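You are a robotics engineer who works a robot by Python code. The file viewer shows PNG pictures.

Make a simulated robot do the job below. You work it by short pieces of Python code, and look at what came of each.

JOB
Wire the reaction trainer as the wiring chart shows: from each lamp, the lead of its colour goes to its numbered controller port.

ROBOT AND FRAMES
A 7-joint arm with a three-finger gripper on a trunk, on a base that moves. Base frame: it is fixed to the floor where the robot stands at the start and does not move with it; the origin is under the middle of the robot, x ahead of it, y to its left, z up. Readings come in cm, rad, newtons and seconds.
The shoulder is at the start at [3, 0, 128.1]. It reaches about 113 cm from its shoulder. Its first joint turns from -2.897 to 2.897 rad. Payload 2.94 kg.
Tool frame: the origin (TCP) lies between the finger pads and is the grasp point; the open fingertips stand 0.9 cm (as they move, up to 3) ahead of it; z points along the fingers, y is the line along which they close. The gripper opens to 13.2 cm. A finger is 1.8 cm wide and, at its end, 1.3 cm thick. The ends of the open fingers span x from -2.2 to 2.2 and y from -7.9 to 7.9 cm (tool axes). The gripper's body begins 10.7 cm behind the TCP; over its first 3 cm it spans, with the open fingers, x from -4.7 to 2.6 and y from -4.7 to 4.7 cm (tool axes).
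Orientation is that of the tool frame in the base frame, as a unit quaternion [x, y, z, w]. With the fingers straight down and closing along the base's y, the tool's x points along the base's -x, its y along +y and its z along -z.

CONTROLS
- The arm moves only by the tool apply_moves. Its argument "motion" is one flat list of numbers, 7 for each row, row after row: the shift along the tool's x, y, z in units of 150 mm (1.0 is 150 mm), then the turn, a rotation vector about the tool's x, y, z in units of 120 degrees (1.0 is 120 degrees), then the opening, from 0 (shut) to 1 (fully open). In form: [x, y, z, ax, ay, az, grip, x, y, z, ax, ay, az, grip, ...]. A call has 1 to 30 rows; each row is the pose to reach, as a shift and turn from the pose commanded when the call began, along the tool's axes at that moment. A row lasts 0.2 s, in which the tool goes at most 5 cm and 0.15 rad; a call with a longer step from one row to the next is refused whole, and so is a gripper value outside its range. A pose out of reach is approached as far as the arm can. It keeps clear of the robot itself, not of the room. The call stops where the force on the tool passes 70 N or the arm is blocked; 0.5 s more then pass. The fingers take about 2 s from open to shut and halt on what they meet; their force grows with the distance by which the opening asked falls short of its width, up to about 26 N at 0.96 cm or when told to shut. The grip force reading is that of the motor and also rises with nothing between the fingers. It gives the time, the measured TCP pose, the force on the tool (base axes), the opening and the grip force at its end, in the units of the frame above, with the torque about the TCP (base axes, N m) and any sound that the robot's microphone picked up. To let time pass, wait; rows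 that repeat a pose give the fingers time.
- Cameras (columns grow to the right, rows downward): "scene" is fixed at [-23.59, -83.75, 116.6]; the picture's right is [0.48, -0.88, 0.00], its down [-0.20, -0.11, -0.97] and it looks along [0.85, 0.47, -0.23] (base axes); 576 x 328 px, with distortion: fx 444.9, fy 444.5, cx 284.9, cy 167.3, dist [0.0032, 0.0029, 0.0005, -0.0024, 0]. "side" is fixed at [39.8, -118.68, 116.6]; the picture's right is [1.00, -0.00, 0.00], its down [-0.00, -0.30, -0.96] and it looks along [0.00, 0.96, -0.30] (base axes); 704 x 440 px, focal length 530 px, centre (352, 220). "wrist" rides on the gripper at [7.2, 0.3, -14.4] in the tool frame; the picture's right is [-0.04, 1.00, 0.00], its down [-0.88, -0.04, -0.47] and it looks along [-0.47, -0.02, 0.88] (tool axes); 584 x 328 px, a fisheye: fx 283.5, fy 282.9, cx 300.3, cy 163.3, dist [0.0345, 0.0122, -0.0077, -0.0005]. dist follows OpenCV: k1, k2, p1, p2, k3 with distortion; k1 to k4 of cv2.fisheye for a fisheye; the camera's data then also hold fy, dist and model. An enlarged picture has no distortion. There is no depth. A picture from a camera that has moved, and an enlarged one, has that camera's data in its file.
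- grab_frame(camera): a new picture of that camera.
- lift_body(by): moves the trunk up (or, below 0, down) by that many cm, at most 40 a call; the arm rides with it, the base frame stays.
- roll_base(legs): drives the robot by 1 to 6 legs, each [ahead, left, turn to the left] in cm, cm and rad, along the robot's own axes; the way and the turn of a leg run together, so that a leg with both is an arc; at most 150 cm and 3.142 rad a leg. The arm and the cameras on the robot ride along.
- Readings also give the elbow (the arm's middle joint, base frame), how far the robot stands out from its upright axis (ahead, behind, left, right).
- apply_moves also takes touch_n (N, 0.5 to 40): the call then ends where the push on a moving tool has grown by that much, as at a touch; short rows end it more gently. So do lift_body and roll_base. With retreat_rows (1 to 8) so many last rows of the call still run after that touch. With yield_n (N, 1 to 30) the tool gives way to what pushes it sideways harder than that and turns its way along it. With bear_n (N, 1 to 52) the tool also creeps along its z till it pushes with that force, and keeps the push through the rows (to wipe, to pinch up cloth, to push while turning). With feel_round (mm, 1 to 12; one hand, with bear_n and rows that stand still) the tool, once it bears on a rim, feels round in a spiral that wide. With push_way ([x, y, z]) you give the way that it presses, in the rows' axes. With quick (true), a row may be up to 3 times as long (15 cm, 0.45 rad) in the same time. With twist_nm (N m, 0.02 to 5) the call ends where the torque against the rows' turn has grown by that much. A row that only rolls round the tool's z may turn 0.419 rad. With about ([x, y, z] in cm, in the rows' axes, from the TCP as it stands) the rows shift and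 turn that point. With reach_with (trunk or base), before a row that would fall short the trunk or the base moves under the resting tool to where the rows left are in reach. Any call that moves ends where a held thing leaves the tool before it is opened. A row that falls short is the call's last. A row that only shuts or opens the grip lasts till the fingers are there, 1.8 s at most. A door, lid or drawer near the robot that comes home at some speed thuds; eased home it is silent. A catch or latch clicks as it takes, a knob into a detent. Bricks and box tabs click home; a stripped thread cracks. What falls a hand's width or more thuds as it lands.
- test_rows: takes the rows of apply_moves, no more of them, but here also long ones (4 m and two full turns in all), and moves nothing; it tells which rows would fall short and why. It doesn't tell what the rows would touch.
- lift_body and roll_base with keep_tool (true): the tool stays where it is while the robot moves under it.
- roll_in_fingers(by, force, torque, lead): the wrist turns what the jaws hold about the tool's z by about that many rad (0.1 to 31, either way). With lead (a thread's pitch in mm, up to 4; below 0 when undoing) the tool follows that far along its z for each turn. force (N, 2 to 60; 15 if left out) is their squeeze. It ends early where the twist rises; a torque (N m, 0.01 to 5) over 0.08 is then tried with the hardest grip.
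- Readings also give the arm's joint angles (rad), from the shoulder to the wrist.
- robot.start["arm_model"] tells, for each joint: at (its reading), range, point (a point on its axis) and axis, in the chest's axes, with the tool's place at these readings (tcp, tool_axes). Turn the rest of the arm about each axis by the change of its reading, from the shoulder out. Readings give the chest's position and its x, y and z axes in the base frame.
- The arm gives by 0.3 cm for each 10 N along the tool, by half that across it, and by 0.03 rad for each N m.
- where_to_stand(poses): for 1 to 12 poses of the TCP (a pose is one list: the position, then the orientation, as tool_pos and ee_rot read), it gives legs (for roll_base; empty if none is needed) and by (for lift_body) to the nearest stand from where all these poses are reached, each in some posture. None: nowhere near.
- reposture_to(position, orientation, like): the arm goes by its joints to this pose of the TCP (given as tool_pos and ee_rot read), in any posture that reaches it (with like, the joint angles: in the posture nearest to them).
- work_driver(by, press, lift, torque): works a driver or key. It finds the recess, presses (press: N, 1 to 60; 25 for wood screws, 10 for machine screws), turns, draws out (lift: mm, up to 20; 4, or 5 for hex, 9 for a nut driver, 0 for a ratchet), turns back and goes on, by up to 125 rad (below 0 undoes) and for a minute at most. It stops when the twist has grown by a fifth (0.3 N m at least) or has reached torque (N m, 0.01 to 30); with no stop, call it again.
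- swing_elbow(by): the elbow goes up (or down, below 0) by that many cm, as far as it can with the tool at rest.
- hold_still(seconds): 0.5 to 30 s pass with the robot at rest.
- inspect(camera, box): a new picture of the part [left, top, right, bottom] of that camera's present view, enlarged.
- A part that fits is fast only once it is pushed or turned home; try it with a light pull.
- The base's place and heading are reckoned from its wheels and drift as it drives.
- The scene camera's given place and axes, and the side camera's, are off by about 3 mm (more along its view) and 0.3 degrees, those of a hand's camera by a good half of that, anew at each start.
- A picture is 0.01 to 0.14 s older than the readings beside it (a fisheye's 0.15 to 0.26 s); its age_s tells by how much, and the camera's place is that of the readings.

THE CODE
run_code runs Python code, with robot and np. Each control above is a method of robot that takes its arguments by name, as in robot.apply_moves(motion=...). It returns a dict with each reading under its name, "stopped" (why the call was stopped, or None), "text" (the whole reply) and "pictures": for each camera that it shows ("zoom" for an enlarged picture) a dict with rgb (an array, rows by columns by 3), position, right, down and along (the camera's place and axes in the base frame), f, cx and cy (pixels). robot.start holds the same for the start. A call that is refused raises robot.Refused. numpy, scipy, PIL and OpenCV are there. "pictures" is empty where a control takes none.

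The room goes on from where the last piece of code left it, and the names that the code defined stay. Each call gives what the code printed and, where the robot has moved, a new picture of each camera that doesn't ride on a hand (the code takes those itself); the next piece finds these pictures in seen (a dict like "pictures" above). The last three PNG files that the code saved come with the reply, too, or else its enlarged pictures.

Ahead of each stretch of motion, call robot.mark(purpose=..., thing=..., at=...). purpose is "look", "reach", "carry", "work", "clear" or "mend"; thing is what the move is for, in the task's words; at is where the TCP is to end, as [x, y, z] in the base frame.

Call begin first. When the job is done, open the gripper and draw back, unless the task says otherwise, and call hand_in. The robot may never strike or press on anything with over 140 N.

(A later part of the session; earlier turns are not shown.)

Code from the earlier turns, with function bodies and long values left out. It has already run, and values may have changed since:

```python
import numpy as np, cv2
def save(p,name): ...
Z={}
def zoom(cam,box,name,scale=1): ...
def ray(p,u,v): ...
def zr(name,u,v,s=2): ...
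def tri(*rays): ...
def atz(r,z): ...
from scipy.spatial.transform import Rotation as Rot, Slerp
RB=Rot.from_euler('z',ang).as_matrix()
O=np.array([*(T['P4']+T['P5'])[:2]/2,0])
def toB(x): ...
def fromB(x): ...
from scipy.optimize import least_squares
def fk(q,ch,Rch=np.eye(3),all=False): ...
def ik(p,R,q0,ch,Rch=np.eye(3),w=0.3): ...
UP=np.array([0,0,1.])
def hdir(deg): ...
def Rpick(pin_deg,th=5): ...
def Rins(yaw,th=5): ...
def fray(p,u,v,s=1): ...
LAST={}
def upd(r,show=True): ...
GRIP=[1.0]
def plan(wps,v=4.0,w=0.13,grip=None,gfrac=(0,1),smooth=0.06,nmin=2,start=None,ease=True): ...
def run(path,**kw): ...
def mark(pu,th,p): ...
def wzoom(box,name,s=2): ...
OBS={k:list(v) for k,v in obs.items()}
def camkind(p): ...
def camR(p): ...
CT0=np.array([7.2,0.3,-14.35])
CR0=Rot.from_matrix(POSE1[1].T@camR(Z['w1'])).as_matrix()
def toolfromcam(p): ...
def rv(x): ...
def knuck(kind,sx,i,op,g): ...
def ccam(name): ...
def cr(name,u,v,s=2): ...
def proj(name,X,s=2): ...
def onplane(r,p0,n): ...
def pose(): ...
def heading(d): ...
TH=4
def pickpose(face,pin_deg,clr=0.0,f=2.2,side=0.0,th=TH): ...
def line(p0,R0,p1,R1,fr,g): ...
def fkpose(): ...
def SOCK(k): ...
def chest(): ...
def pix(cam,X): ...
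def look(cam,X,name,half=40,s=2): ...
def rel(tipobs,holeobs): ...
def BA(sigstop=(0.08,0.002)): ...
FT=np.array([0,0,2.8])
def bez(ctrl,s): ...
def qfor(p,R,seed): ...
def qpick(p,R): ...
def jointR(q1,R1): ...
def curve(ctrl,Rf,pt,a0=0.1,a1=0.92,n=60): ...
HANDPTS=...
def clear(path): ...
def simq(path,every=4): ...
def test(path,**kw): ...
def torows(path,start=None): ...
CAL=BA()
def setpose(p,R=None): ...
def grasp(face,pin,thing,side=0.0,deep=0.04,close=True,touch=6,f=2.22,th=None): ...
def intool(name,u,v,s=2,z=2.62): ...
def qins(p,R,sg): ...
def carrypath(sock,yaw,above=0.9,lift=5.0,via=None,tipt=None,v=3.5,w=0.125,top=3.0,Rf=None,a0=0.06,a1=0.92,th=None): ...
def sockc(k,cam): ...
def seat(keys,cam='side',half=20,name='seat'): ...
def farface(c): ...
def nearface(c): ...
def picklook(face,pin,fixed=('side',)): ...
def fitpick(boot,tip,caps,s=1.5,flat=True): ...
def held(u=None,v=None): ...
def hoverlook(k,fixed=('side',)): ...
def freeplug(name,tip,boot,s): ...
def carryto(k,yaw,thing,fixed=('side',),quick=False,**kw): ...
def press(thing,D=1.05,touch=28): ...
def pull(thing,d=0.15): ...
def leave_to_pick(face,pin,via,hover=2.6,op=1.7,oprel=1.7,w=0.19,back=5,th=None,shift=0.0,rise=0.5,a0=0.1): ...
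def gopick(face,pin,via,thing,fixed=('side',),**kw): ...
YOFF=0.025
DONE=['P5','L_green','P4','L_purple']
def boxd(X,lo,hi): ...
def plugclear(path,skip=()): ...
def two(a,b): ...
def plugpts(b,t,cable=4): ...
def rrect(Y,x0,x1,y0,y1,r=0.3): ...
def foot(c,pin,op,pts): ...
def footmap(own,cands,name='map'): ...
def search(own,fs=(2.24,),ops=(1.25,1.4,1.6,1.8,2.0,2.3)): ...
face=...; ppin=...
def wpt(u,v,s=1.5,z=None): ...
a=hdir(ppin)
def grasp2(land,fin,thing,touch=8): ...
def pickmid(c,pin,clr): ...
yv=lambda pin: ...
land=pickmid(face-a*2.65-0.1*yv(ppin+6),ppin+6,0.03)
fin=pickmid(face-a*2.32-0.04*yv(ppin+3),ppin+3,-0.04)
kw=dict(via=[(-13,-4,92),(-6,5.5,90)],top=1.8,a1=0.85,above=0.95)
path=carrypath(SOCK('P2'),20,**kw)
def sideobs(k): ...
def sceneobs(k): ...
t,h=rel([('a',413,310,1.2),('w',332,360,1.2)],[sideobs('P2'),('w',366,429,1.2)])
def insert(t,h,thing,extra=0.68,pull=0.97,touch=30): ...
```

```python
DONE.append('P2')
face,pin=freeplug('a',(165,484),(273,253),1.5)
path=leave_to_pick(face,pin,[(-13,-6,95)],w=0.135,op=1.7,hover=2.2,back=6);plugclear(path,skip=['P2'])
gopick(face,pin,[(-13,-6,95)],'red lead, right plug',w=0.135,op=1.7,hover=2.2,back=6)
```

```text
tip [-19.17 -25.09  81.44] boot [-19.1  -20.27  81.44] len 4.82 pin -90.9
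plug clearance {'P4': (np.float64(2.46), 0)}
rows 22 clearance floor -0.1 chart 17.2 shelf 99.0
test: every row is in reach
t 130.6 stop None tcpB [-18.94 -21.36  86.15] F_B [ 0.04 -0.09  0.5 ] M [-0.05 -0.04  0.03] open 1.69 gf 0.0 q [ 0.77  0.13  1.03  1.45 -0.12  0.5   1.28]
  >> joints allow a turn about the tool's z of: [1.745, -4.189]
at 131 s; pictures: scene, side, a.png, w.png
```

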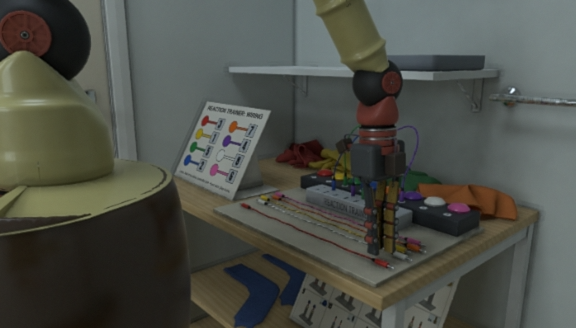

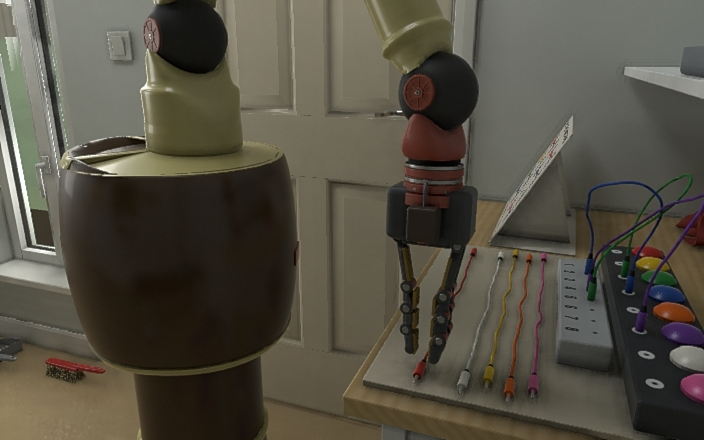

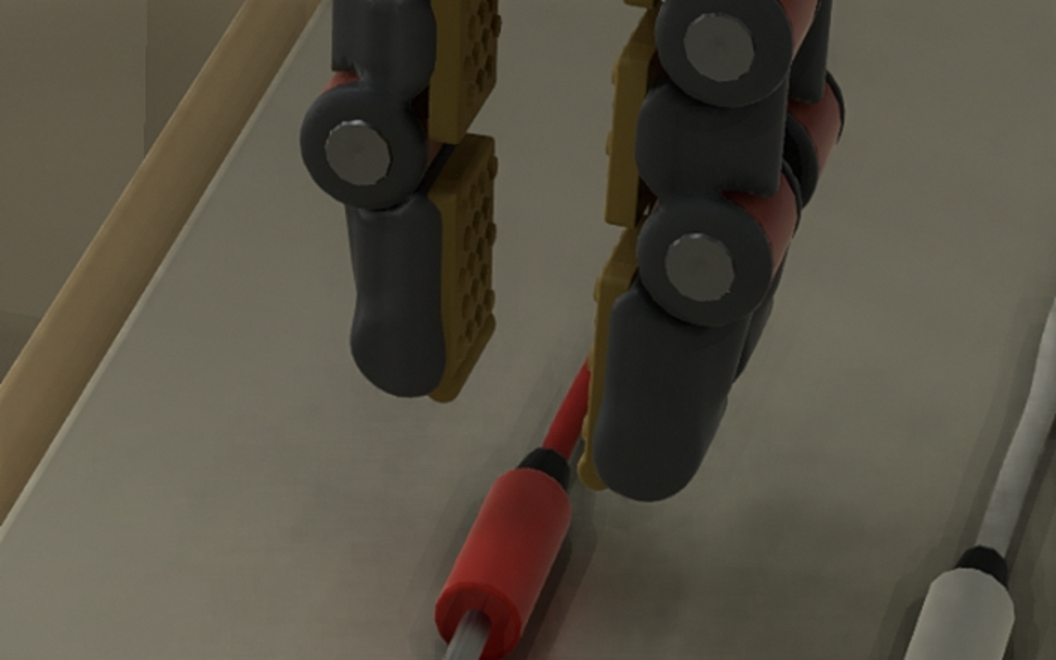

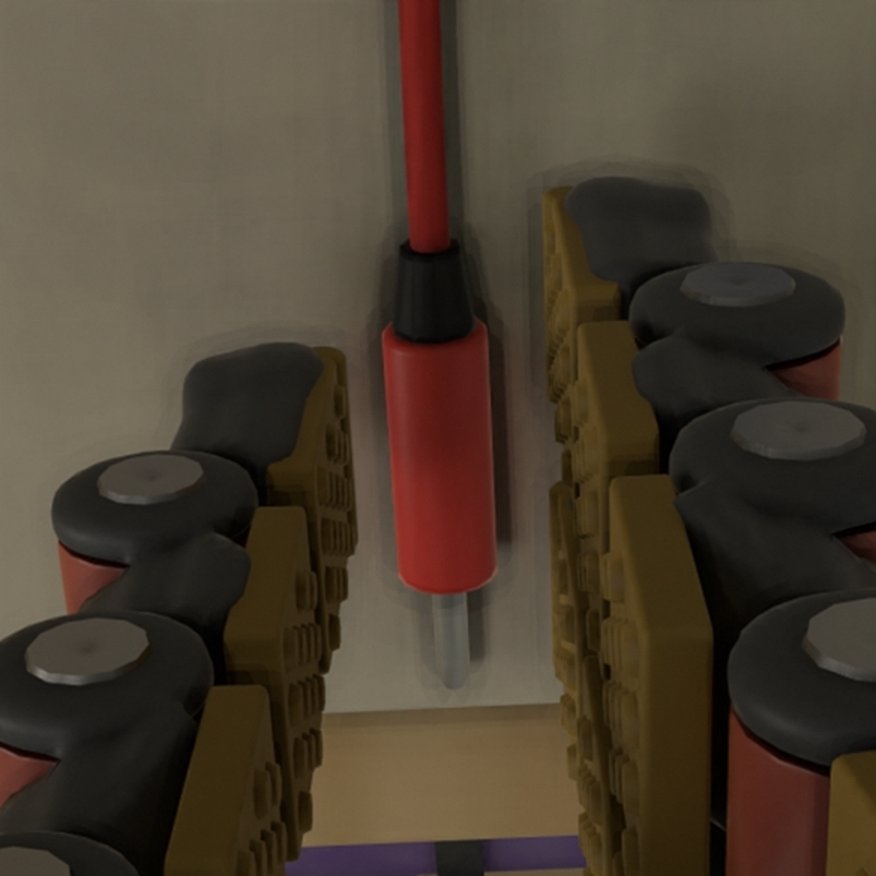

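```python
face,pin=fitpick([('w',429,246),('a',555,458)],[('w',454,674)],[('a',('F',-1,0),699,267),('a',('T',-1,0),358,153),('a',('F',-1,1),719,47)])
grasp(face,pin,'red lead, right plug',f=2.2)
held()
TIPT=np.array([-3.52,-0.02,2.66])
kw=dict(via=[(-14,-5,91),(-6.5,2.2,88.5)],top=1.0,a1=0.8,above=0.95)
path=carrypath(SOCK('P3'),15,**kw);clear(path);plugclear(path);test(path);
```

```text
dp [ 0.    0.05 -0.17] face [-19.09 -23.8   81.46] pin -90.2 pitch -0.4 maxres 2.5
t 133.5 stop None tcpB [-19.08 -21.42  83.91] F_B [-0.05  0.41  0.3 ] M [-0.02 -0.01  0.01] open 0.96 gf 25.8 q [ 0.77  0.16  1.06  1.41 -0.14  0.48  1.3 ]
  >> mean force: [-0.05, 0.01, -0.15]
  >> joints allow a turn about the tool's z of: [1.745, -4.363]
rows 19 clearance floor 1.1 chart 20.3 shelf 99.0
plug clearance {'P4': (np.float64(0.61), 18), 'P2': (np.float64(1.02), 18)}
test: every row is in reach
at 134 s; pictures: scene, side, w.png
```

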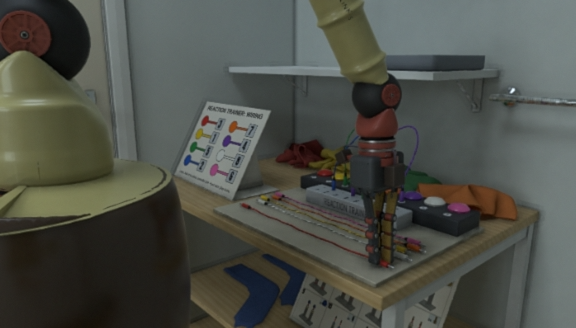

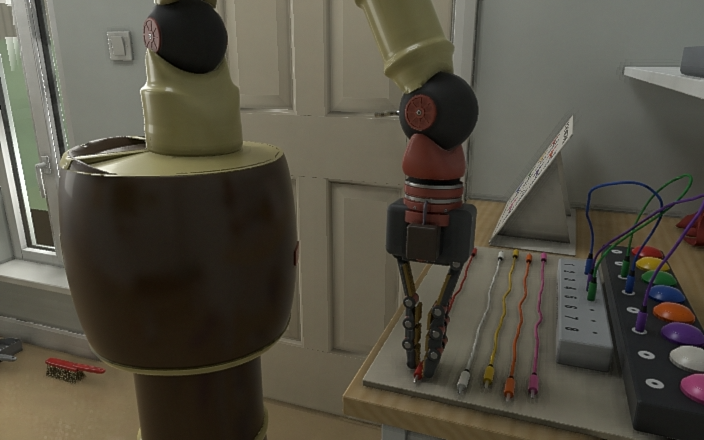

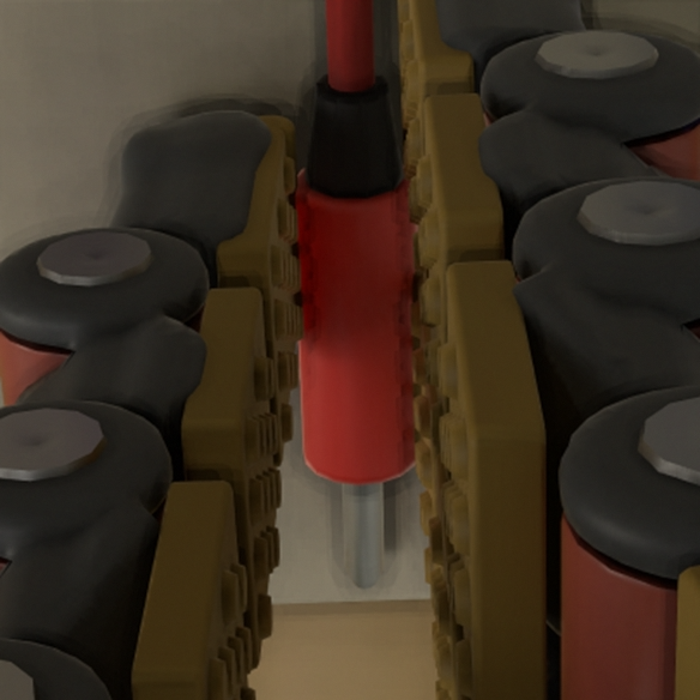

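```python
p,R=pose();look('side',p+R@np.array([-1.5,0,1.0]),'a',52,1.5);
```

```text
at 134 s; pictures: a.png
```

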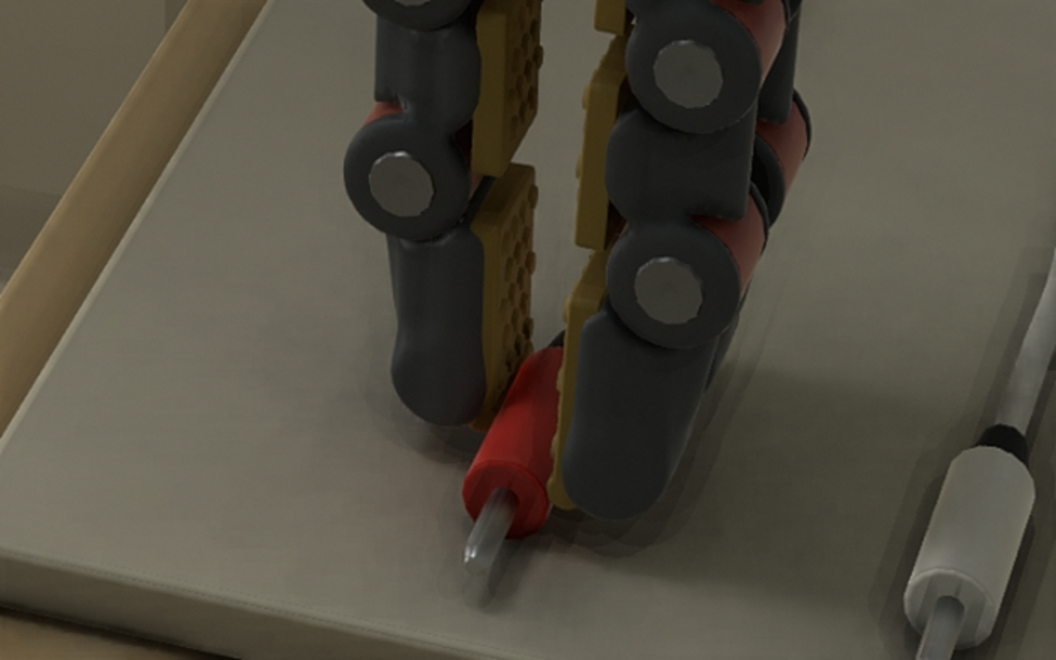

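```python
def fithand(tip,caps,hole=None,k=None,tt0=None,sig=(.3,.3,.3)):
    """tip/hole: (pic,u,v,s); caps: (pic,feature,u,v,s). returns tip in tool, tip and hole in the world"""
    wn=[a[0] for a in tip if camkind(Z[a[0]])=='wrist'][0];pc,Rc=toolfromcam(Z[wn]);pm=(pc+np.array(LAST['tool_pos']))/2;tt0=TIPT if tt0 is None else tt0
    H0=SOCK(k) if k else np.zeros(3)
    def f(x):
        pt,Rt=pm+x[:3],rv(x[3:6])@Rc;res=list(x[:3]/0.1)+list(x[3:6]/0.002)+list((x[6:9]-tt0)/np.array(sig))+list(x[9:12]/0.1)
        def pr(n,X,u,v,s):
            p=Z[n];o,R=(pt+Rt@(CT0+CAL['wrist'][:3]),Rt@CR0@rv(CAL['wrist'][3:])) if n==wn else ccam(n)
            q=R.T@(X-o);return [((p['f']*q[0]/q[2]+p['cx']+.5)*s-.5-u)/2.5,((p['f']*q[1]/q[2]+p['cy']+.5)*s-.5-v)/2.5]
        for n,u,v,s in tip:res+=pr(n,pt+Rt@x[6:9],u,v,s)
        for n,ft,u,v,s in caps:res+=pr(n,pt+Rt@knuck(*ft,0.98,CAL['g2']),u,v,s)
        for n,u,v,s in (hole or []):res+=pr(n,H0+x[9:12],u,v,s)
        return np.array(res)
    S=least_squares(f,np.r_[np.zeros(6),tt0,0,0,0],x_scale='jac');x=S.x;pt,Rt=pm+x[:3],rv(x[3:6])@Rc;setpose(pt,Rt)
    t=pt+Rt@x[6:9];h=H0+x[9:12];print('dp',RB.T@x[:3],'tip in tool',x[6:9],'maxres',np.abs(S.fun).max().round(1),*(['hole-tip',RB.T@(h-t)] if k else []));return x[6:9],t,h
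TIPT,_,_=fithand([('a',478,560,1.5),('w',365,573,1.2)],[('a',('F',-1,0),668,290,1.5),('a',('T',-1,0),401,184,1.5),('a',('F',-1,1),688,73,1.5)])
def hoverlook(k,fixed=('side',)):
    X=SOCK(k);p,R=pose()
    if 'side' in fixed:look('side',X+UP*3-R[:,2]*2,'a',52,1.5)
    if 'scene' in fixed:look('scene',X+UP*1.5,'b',32,1.5)
    look('wrist',X+UP*0.8,'w',36,1.2)
carryto('P3',15,'red lead to port 3',**kw)
```

```text
dp [-0.02  0.02  0.05] tip in tool [-3.45 -0.02  2.84] maxres 0.6
rows 19 clearance floor 1.1 chart 20.4 shelf 99.0
test: every row is in reach
t 137.8 stop None tcpB [-2.76  3.28 89.03] F_B [ 0.11 -0.28  0.2 ] M [-0.01  0.03  0.02] open 0.96 gf 25.7 q [0.47 0.3  1.47 1.25 2.77 1.4  0.04]
  >> joints allow a turn about the tool's z of: [2.967, -2.967]
at 138 s; pictures: scene, side, a.png, w.png
```

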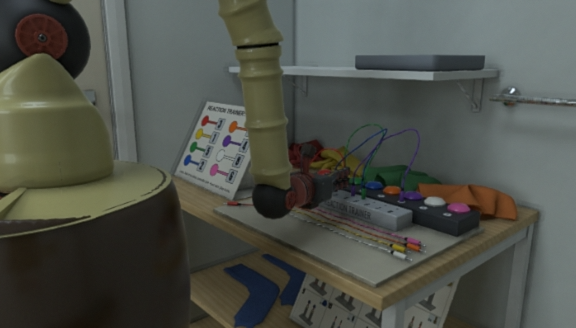

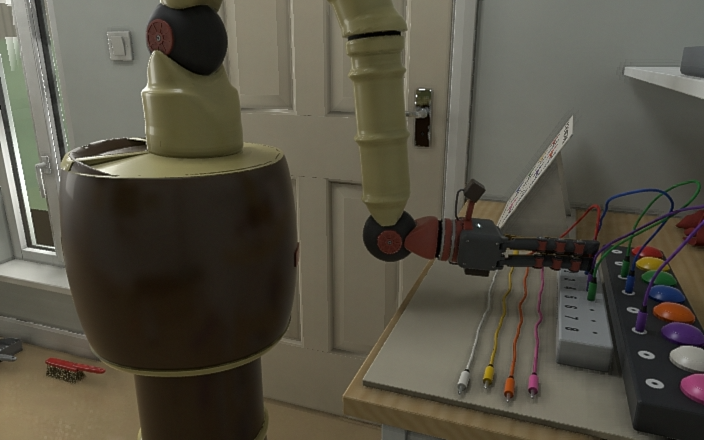

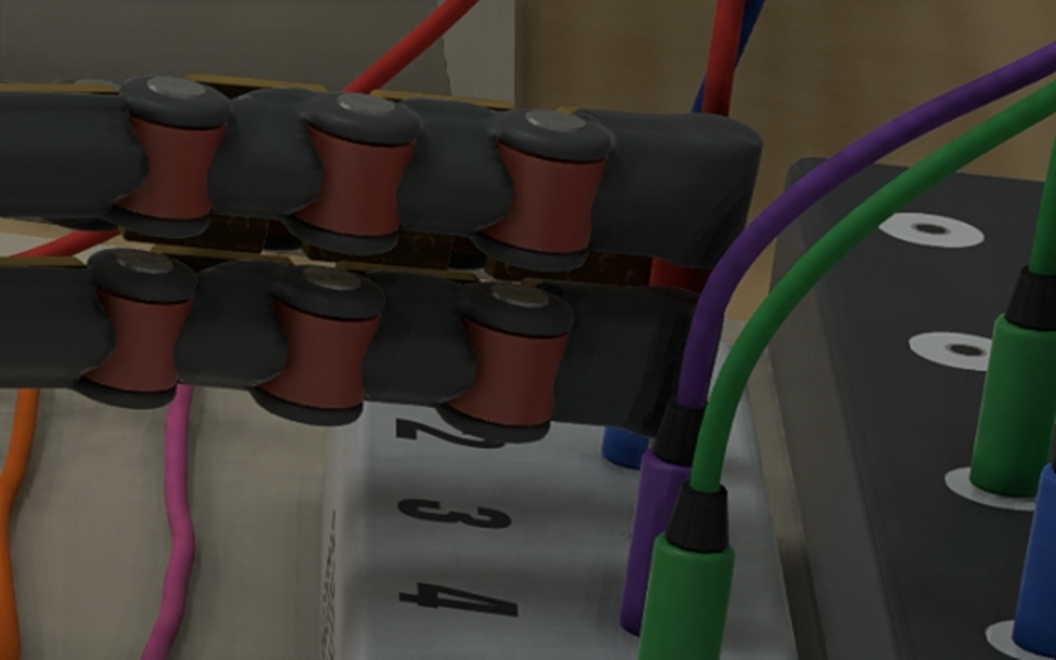

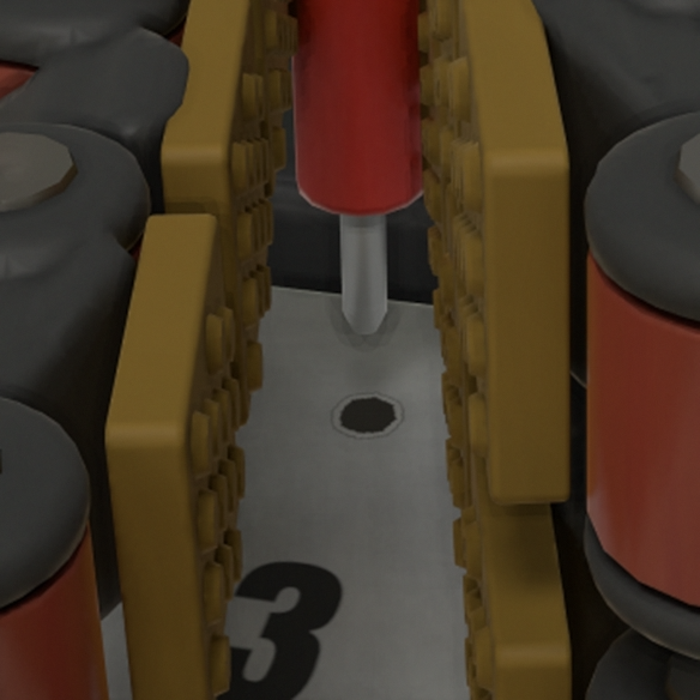

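```python
_,t,h=fithand([('w',365,315,1.2)],[('a',('F',1,0),556,121,1.5),('a',('F',1,1),365,103,1.5),('a',('F',1,2),177,86,1.5)],hole=[sideobs('P3'),('w',368,415,1.2)],k='P3',sig=(.04,.04,.04))
if np.linalg.norm((h-t)[:2])<0.4:
    insert(t,h,'red plug into port 3',extra=0.62,pull=0.88)
    look('wrist',SOCK('P3')+UP*1.2,'w',36,1.0);look('scene',fromB([-19,19,81.5]),'b',32,1.5)
```

```text
dp [ 0.05 -0.05  0.03] tip in tool [-3.44 -0.04  2.84] maxres 0.6 hole-tip [-0.01  0.01 -0.99]
tip in tool [-3.44 -0.04  2.84] D 2.91
t 142.2 stop None tcpB [-2.6   3.07 86.85] F_B [-1.28  1.12 -6.2 ] M [-0.04  0.19  0.04] open 0.93 gf 25.9 q [0.47 0.37 1.47 1.21 2.76 1.41 0.04]
  >> mean force: [-0.32, 2.42, -4.81]
  >> joints allow a turn about the tool's z of: [2.967, -2.967]
  >> heard: snap
at 142 s; pictures: scene, side, w.png, b.png
```

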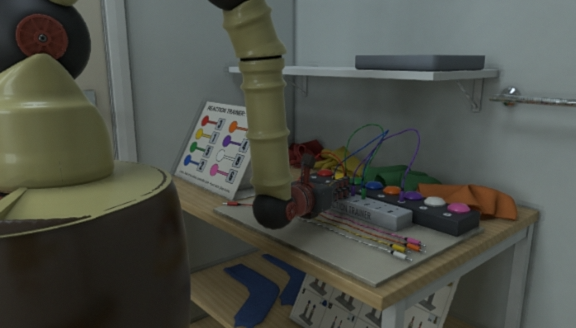

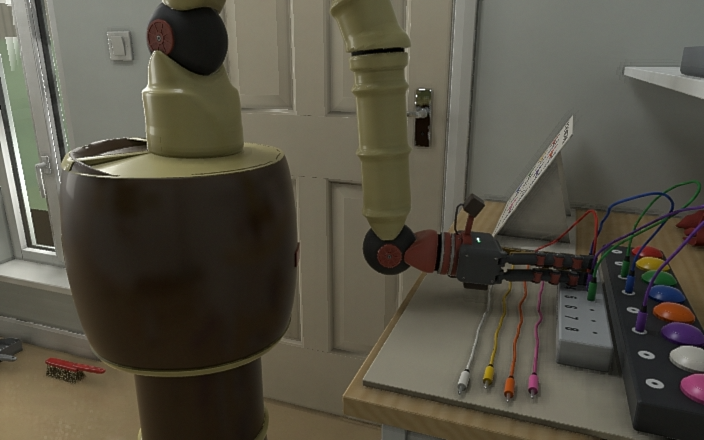

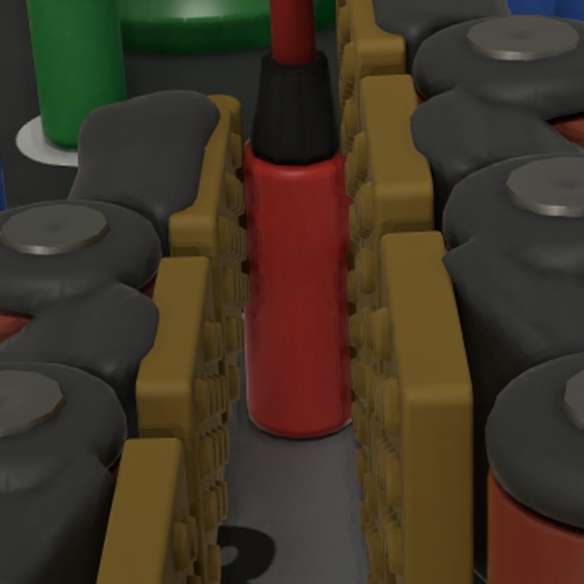

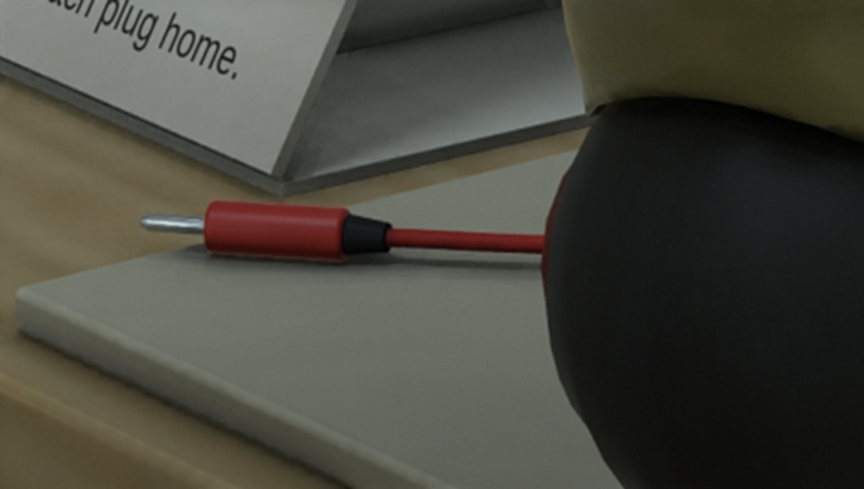

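```python
DONE.append('P3')
face,pin=freeplug('b',(150,222),(389,237),1.5)
kw=dict(w=0.205,op=1.7,oprel=1.55,hover=2.3,back=8,rise=0.3,a0=0.13);via=[(-17,-2,101),(-25,12,100)]
path=leave_to_pick(face,pin,via,**kw);plugclear(path,skip=['P3'])
gopick(face,pin,via,'red lead, left plug',**kw)
```

```text
tip [-21.81  24.12  81.44] boot [-18.98  20.51  81.44] len 4.58 pin 128.2
plug clearance {'P4': (np.float64(0.42), 1), 'P2': (np.float64(0.64), 0)}
rows 30 clearance floor -0.1 chart 5.4 shelf 99.0
test: every row is in reach
t 151.2 stop None tcpB [-19.44  21.26  86.21] F_B [-0.57 -0.75  0.2 ] M [0.02 0.02 0.02] open 1.68 gf 0.0 q [-0.03 -0.07  1.39  1.15  0.1   0.69 -1.92]
  >> joints allow a turn about the tool's z of: [4.887, -1.047]
at 151 s; pictures: scene, side, a.png, w.png
```

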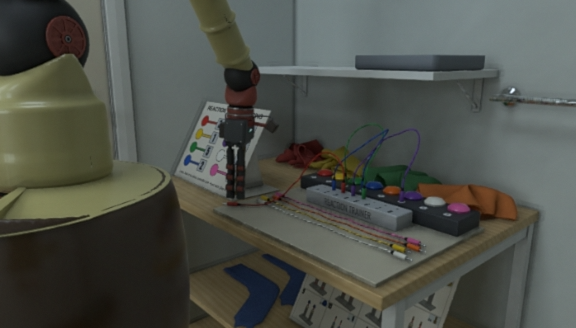

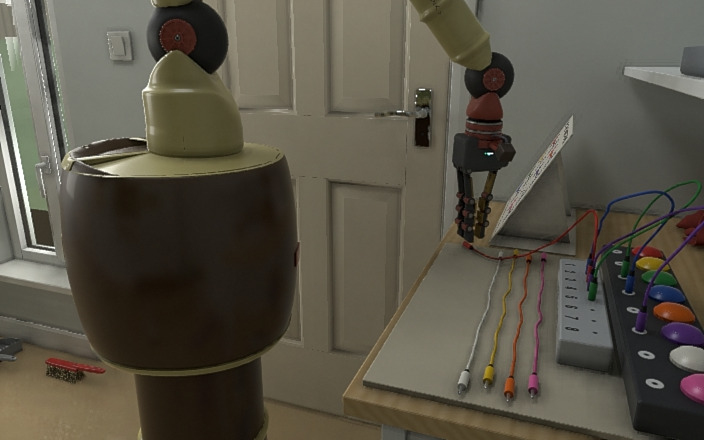

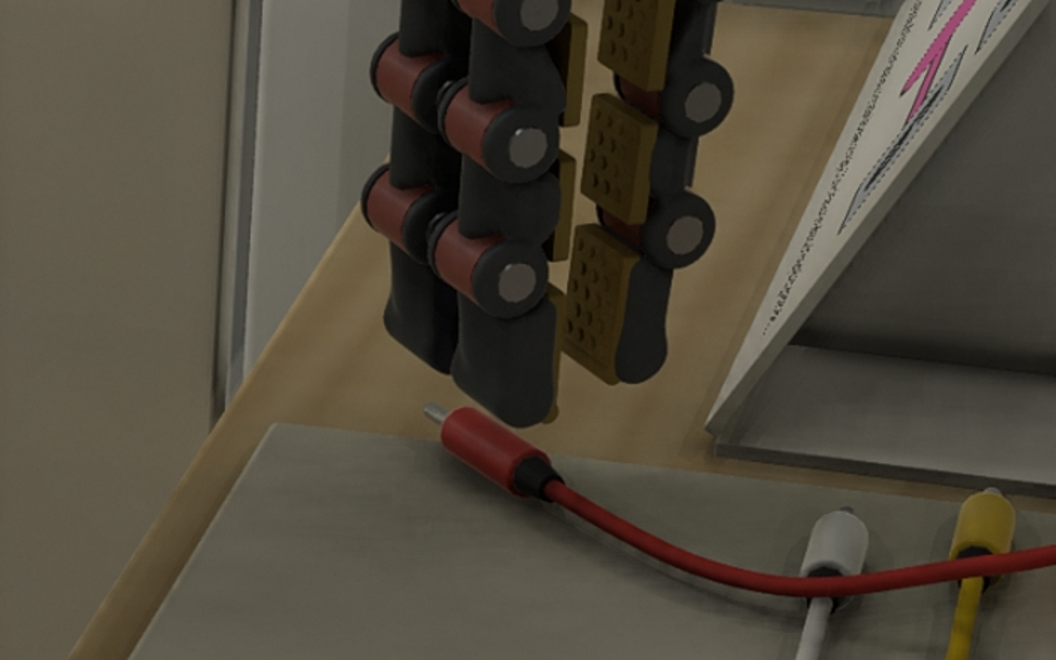

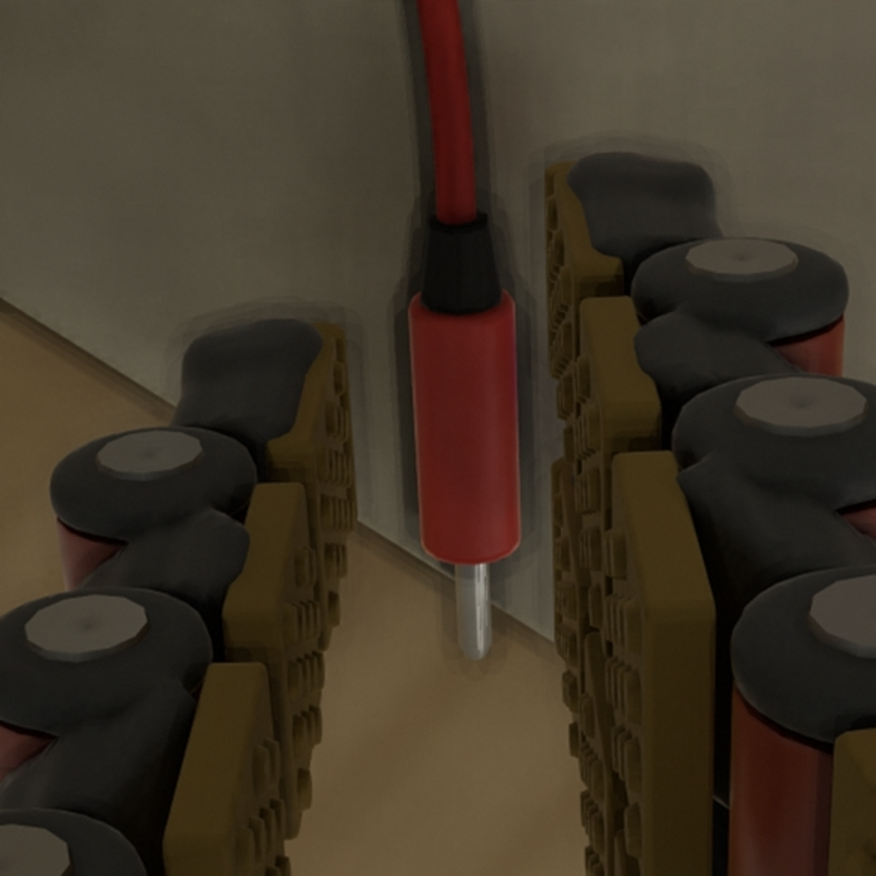

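```python
face,pin=fitpick([('w',456,219),('a',553,489),('b',389,237)],[('w',475,645),('a',432,411),('b',150,222)],[('a',('F',1,0),516,283),('a',('F',1,1),527,148),('a',('T',1,0),685,235),('a',('T',1,1),702,101)],flat=False)
grasp(face,pin,'red lead, left plug',f=2.24,deep=0.07)
held()
TIPT=np.array([-3.5,-0.02,2.72])
kw=dict(via=[(-12,14,91),(-2,17,90)],top=1.8,a1=0.88,above=0.95)
path=carrypath(SOCK('L_red'),1,**kw);clear(path);plugclear(path);test(path);
for p,R,g in path[::2]:print(toB(p+R@TIPT),toB(p-26.7*R[:,2]))
```

```text
dp [ 0.06 -0.03 -0.04] face [-21.1   23.06  81.43] pin 128.1 pitch -0.7 maxres 1.0
t 154.1 stop None tcpB [-19.63  21.27  83.78] F_B [1.01 0.16 0.7 ] M [ 0.02  0.02 -0.01] open 0.97 gf 25.6 q [-0.04 -0.02  1.4   1.13  0.1   0.65 -1.92]
  >> mean force: [-0.41, -0.02, 1.33]
  >> joints allow a turn about the tool's z of: [4.887, -1.047]
rows 18 clearance floor 1.0 chart 2.7 shelf 20.2
plug clearance {}
test: every row is in reach
[-21.91  23.87  82.56] [-18.59  19.65 111.7 ]
[-19.68  22.14  86.48] [-19.91  19.8  116.01]
[-16.17  20.15  88.38] [-22.06  20.26 117.42]
[-12.57  18.78  89.24] [-24.1   20.67 116.47]
[-8.98 17.97 89.55] [-25.82  20.88 113.75]
[-5.44 17.65 89.49] [-26.94  20.77 109.63]
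[-1.95 17.78 89.1 ] [-27.22  20.26 104.36]
[ 1.47 18.3  88.29] [-26.45  19.35  98.14]
[ 4.52 19.07 86.52] [-24.57  18.55  92.09]
at 154 s; pictures: scene, side, w.png
```

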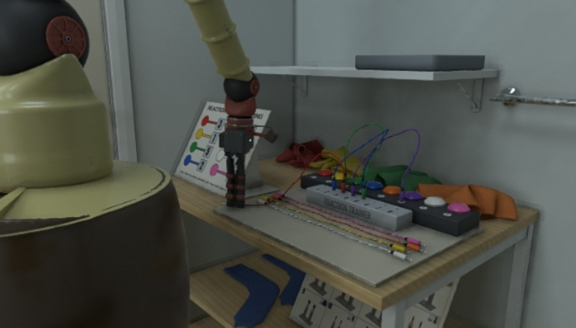

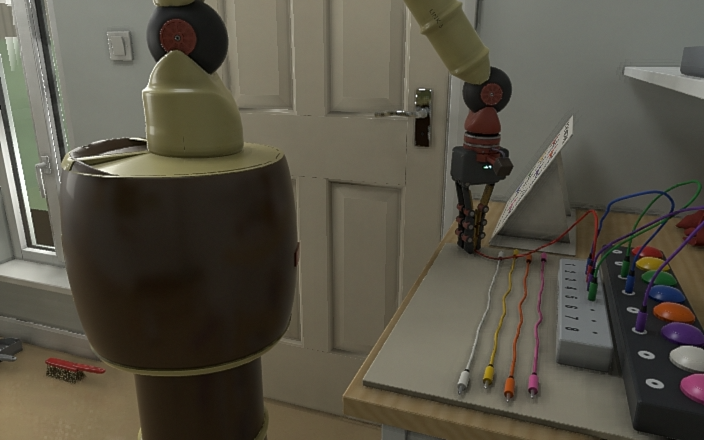

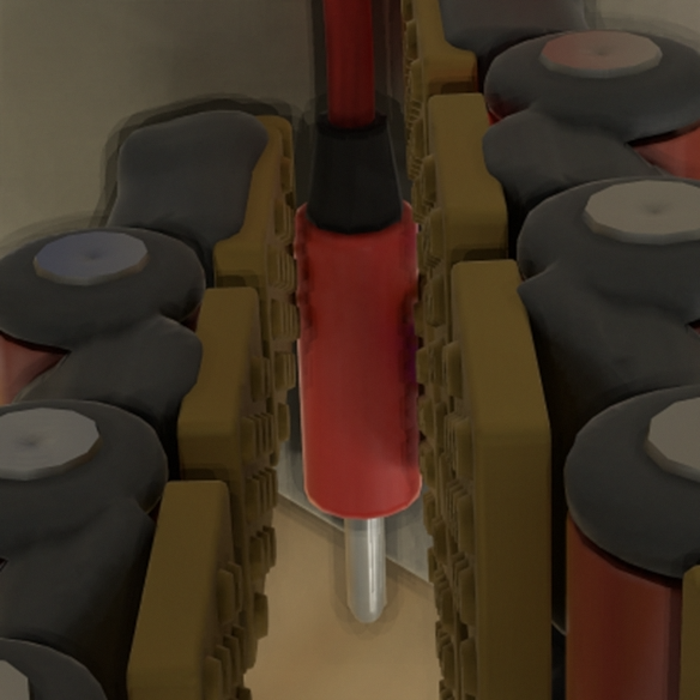

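```python
TIPT=np.array([-3.6,-0.02,2.66])
carryto('L_red',1,'red lead to red lamp',th=5,**kw)
```

```text
rows 18 clearance floor 1.0 chart 2.7 shelf 20.1
test: every row is in reach
t 158.1 stop None tcpB [ 2.77 19.49 89.2 ] F_B [-0.47 -0.18 -0.6 ] M [ 0.01 -0.02  0.03] open 0.97 gf 25.7 q [-0.06  0.36  1.47  1.01 -2.71  1.22 -0.12]
  >> joints allow a turn about the tool's z of: [3.142, -2.967]
at 158 s; pictures: scene, side, a.png, w.png
```

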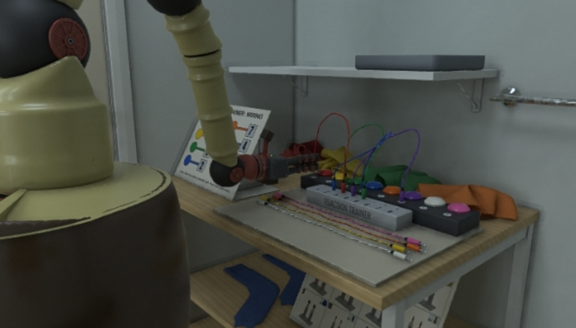

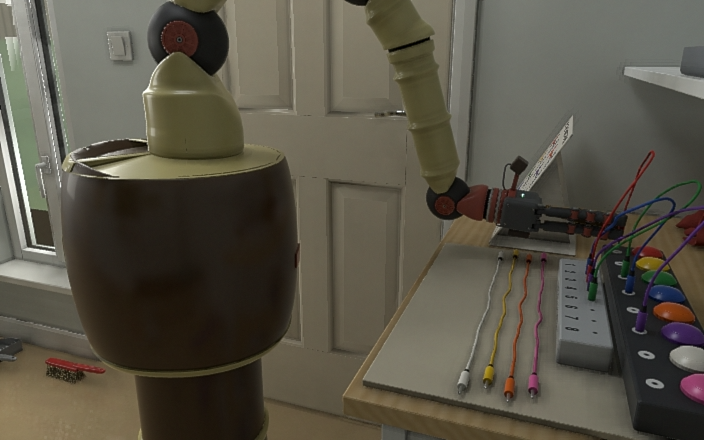

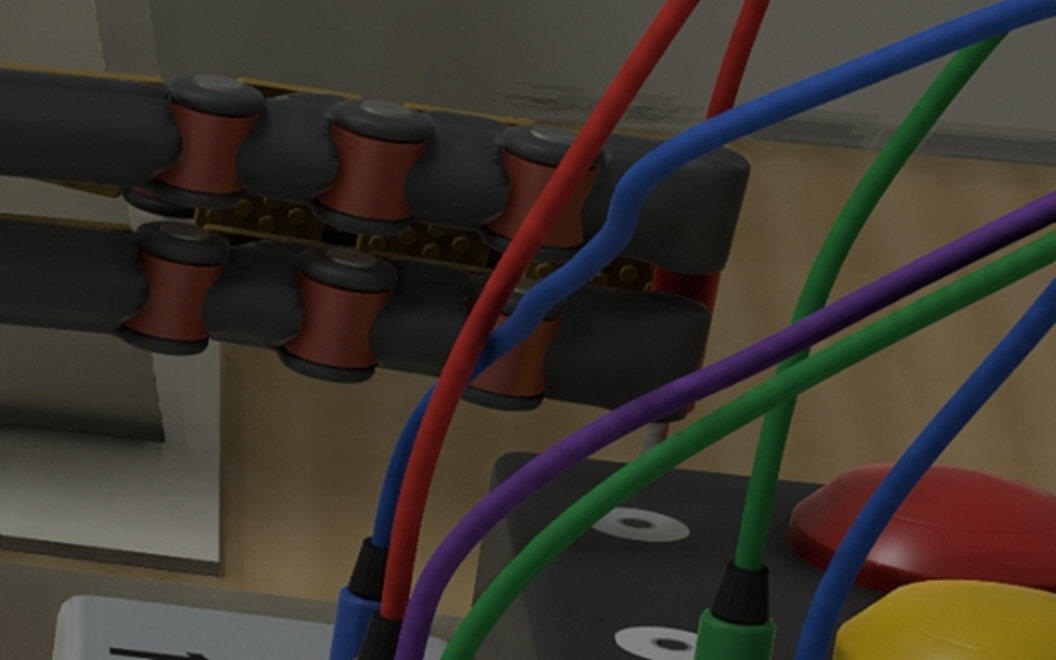

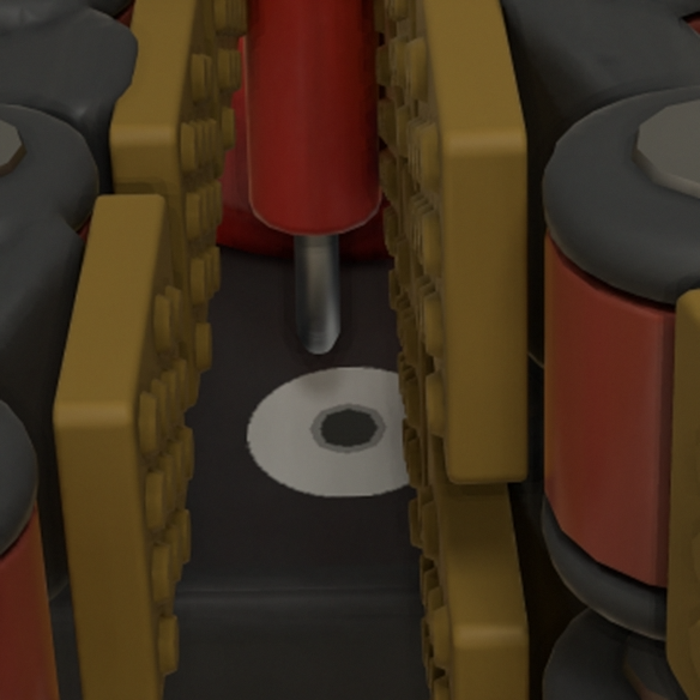

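```python
look('scene',SOCK('L_red')+UP*1.5,'b',24,1.5);
```

```text
at 158 s; pictures: b.png
```

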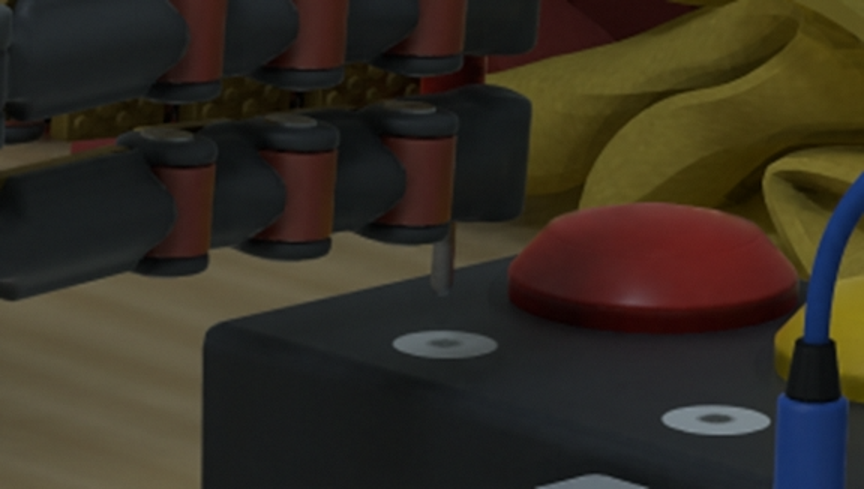

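```python
t,h=rel([('b',442,285,1.5),('w',319,335,1.2)],[('b',445,343,1.5),('w',348,428,1.2)])
print('side check: tip at',proj('a',t-h+sockc('L_red','side')+UP*0.5,1.5),'shaft seen at 655,433')
if np.linalg.norm((h-t)[:2])<0.45:
    insert(t,h,'red plug into red lamp socket',extra=0.68,pull=0.95)
    look('wrist',SOCK('L_red')+UP*1.2,'w',36,1.0)
```

```text
tip [ 5.17 19.49 85.41] [0.02 0.02] hole [ 5.07 19.3  84.54] [0.01 0.01] hole-tip [-0.1  -0.19 -0.87]
side check: tip at [[652.77 442.8 ]] shaft seen at 655,433
tip in tool [-3.74 -0.04  2.79] D 2.85
t 162.5 stop None tcpB [ 2.67 19.25 87.21] F_B [ 2.93  0.46 -5.7 ] M [-0.03  0.03  0.05] open 0.97 gf 25.4 q [-0.06  0.42  1.47  0.98 -2.72  1.23 -0.11]
  >> mean force: [2.06, 0.93, -4.95]
  >> joints allow a turn about the tool's z of: [3.142, -2.967]
  >> heard: snap
at 163 s; pictures: scene, side, w.png
```

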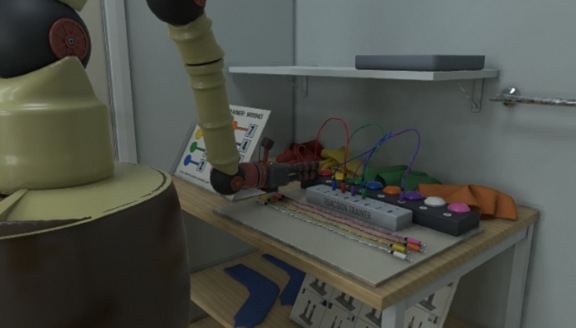

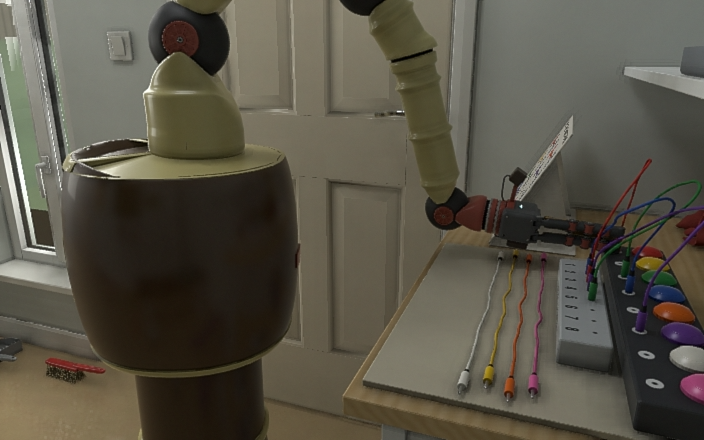

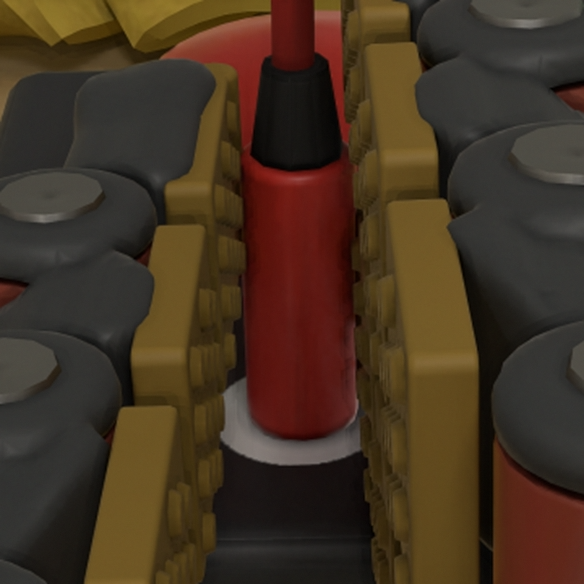

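```python
DONE.append('L_red')
face=farface('white');pin=90
kw=dict(w=0.135,op=1.7,oprel=1.7,hover=2.0,back=6);via=[(-9,10,94)]
path=leave_to_pick(face,pin,via,**kw);plugclear(path,skip=['L_red']);clear(path)
for p,R,g in path[::2]:print(toB(p+R@FT),toB(p-26.7*R[:,2]))
```

```text
plug clearance {}
rows 24 clearance floor 0.0 chart -2.1 shelf 23.1
[ 5.43 19.19 86.94] [-23.94  18.61  89.61]
[ 3.71 19.02 87.65] [-25.67  18.45  90.32]
[ 0.28 17.9  89.24] [-28.58  22.22  93.52]
[-2.   16.94 90.09] [-28.47  27.81  97.26]
[-3.93 16.19 90.63] [-26.25  32.28 101.26]
[-5.67 15.66 90.91] [-22.58  34.97 105.45]
[-7.29 15.36 90.96] [-18.25  35.44 109.59]
[-8.8  15.31 90.75] [-14.18  33.58 113.27]
[-10.23  15.53  90.22] [-11.26  29.72 116.06]
[-11.55  16.04  89.27] [-10.2   24.6  117.46]
[-12.76  16.86  87.63] [-11.31  19.25 117.  ]
[-13.65  17.84  84.37] [-13.63  15.83 113.8 ]
at 163 s; pictures: none, as the robot has not moved
```

```python
def leave_to_pick(face,pin,via,hover=2.6,op=1.7,oprel=1.7,w=0.19,back=5,th=None,shift=0.0,rise=0.5,a0=0.1,geo=False):
    p0,R0=pose();pg,Rg=pickpose(face,pin,th=TH if th is None else th);ph=pg+UP*hover
    f1=ph+Rg@FT;hb=-R0[:,2].copy();hb[2]=0;s0=(p0+hb*0.6+UP*0.15,R0)
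    pre=[(p0,R0,oprel/13.2),(s0[0],R0,oprel/13.2)];f0=s0[0]+R0@FT
    sl=Slerp([0,1],Rot.from_matrix([R0,Rg]));Rf=(lambda a:sl(a).as_matrix()) if geo else jointR(qpick(ph,Rg),Rg)
    wps=curve([f0,f0+hb*back+UP*back*rise+R0[:,1]*shift]+[fromB(x) for x in via]+[f1+UP*7,f1],Rf,FT,a0=a0)
    g=GRIP[0];GRIP[0]=oprel/13.2;path=pre+plan(wps,v=4,w=w,smooth=0.01,start=s0,grip=op/13.2,gfrac=(.5,.501));GRIP[0]=g
    return path
def clear(path,show=True):
    lo=99;chart=99;shelf=99
    for p,R,g in path:
        X=(np.r_[HANDPTS@R.T+p]-O)@RB;W=toB(p-26.7*R[:,2]);X=np.r_[X,[W+d*5 for d in np.r_[np.eye(3),-np.eye(3)]]]
        fl=np.where((X[:,0]>-4.6)&(np.abs(X[:,1]+1.2)<np.where(X[:,0]>2.3,24.5,14.3)),np.where(X[:,0]>7,85.9,84.6),81.0)
        lo=min(lo,(X[:,2]-fl).min())
        m=(X[:,0]>-18.5+(X[:,2]-81)*0.55)&(X[:,0]<0.5)&(X[:,2]<105)
        if m.any():chart=min(chart,(26.5-X[m,1]).min())
        m=X[:,0]>4.5
        if m.any():shelf=min(shelf,(112.5-X[m,2]).min())
    if show:print('rows',len(path),'clearance floor %.1f chart %.1f shelf %.1f'%(lo,chart,shelf))
    return lo>-0.45 and chart>1.2 and shelf>1.5 and len(path)<=30
def gopick(face,pin,via,thing,fixed=('side',),**kw):
    path=leave_to_pick(face,pin,via,**kw);ok=clear(path);plugclear(path,skip=DONE[-1:]);r=test(path)
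    if ok and 'every row' in r['text']:
        mark('reach',thing,path[-1][0]);run(path,**({'quick':True} if kw.get('w',.19)>0.14 else {}));picklook(face,pin,fixed)
gopick(face,pin,[(-10,13,93)],'white lead, left plug',geo=True,**kw)
```

```text
rows 21 clearance floor 0.0 chart 2.8 shelf 23.1
plug clearance {}
test: every row is in reach
t 168.5 stop None tcpB [-13.74  17.74  85.94] F_B [-1.33  0.14 -0.3 ] M [ 0.02 -0.    0.02] open 1.67 gf 0.0 q [ 0.07  0.45  0.52  1.7   0.16  0.44 -1.42]
  >> joints allow a turn about the tool's z of: [4.363, -1.571]
at 168 s; pictures: scene, side, a.png, w.png
```

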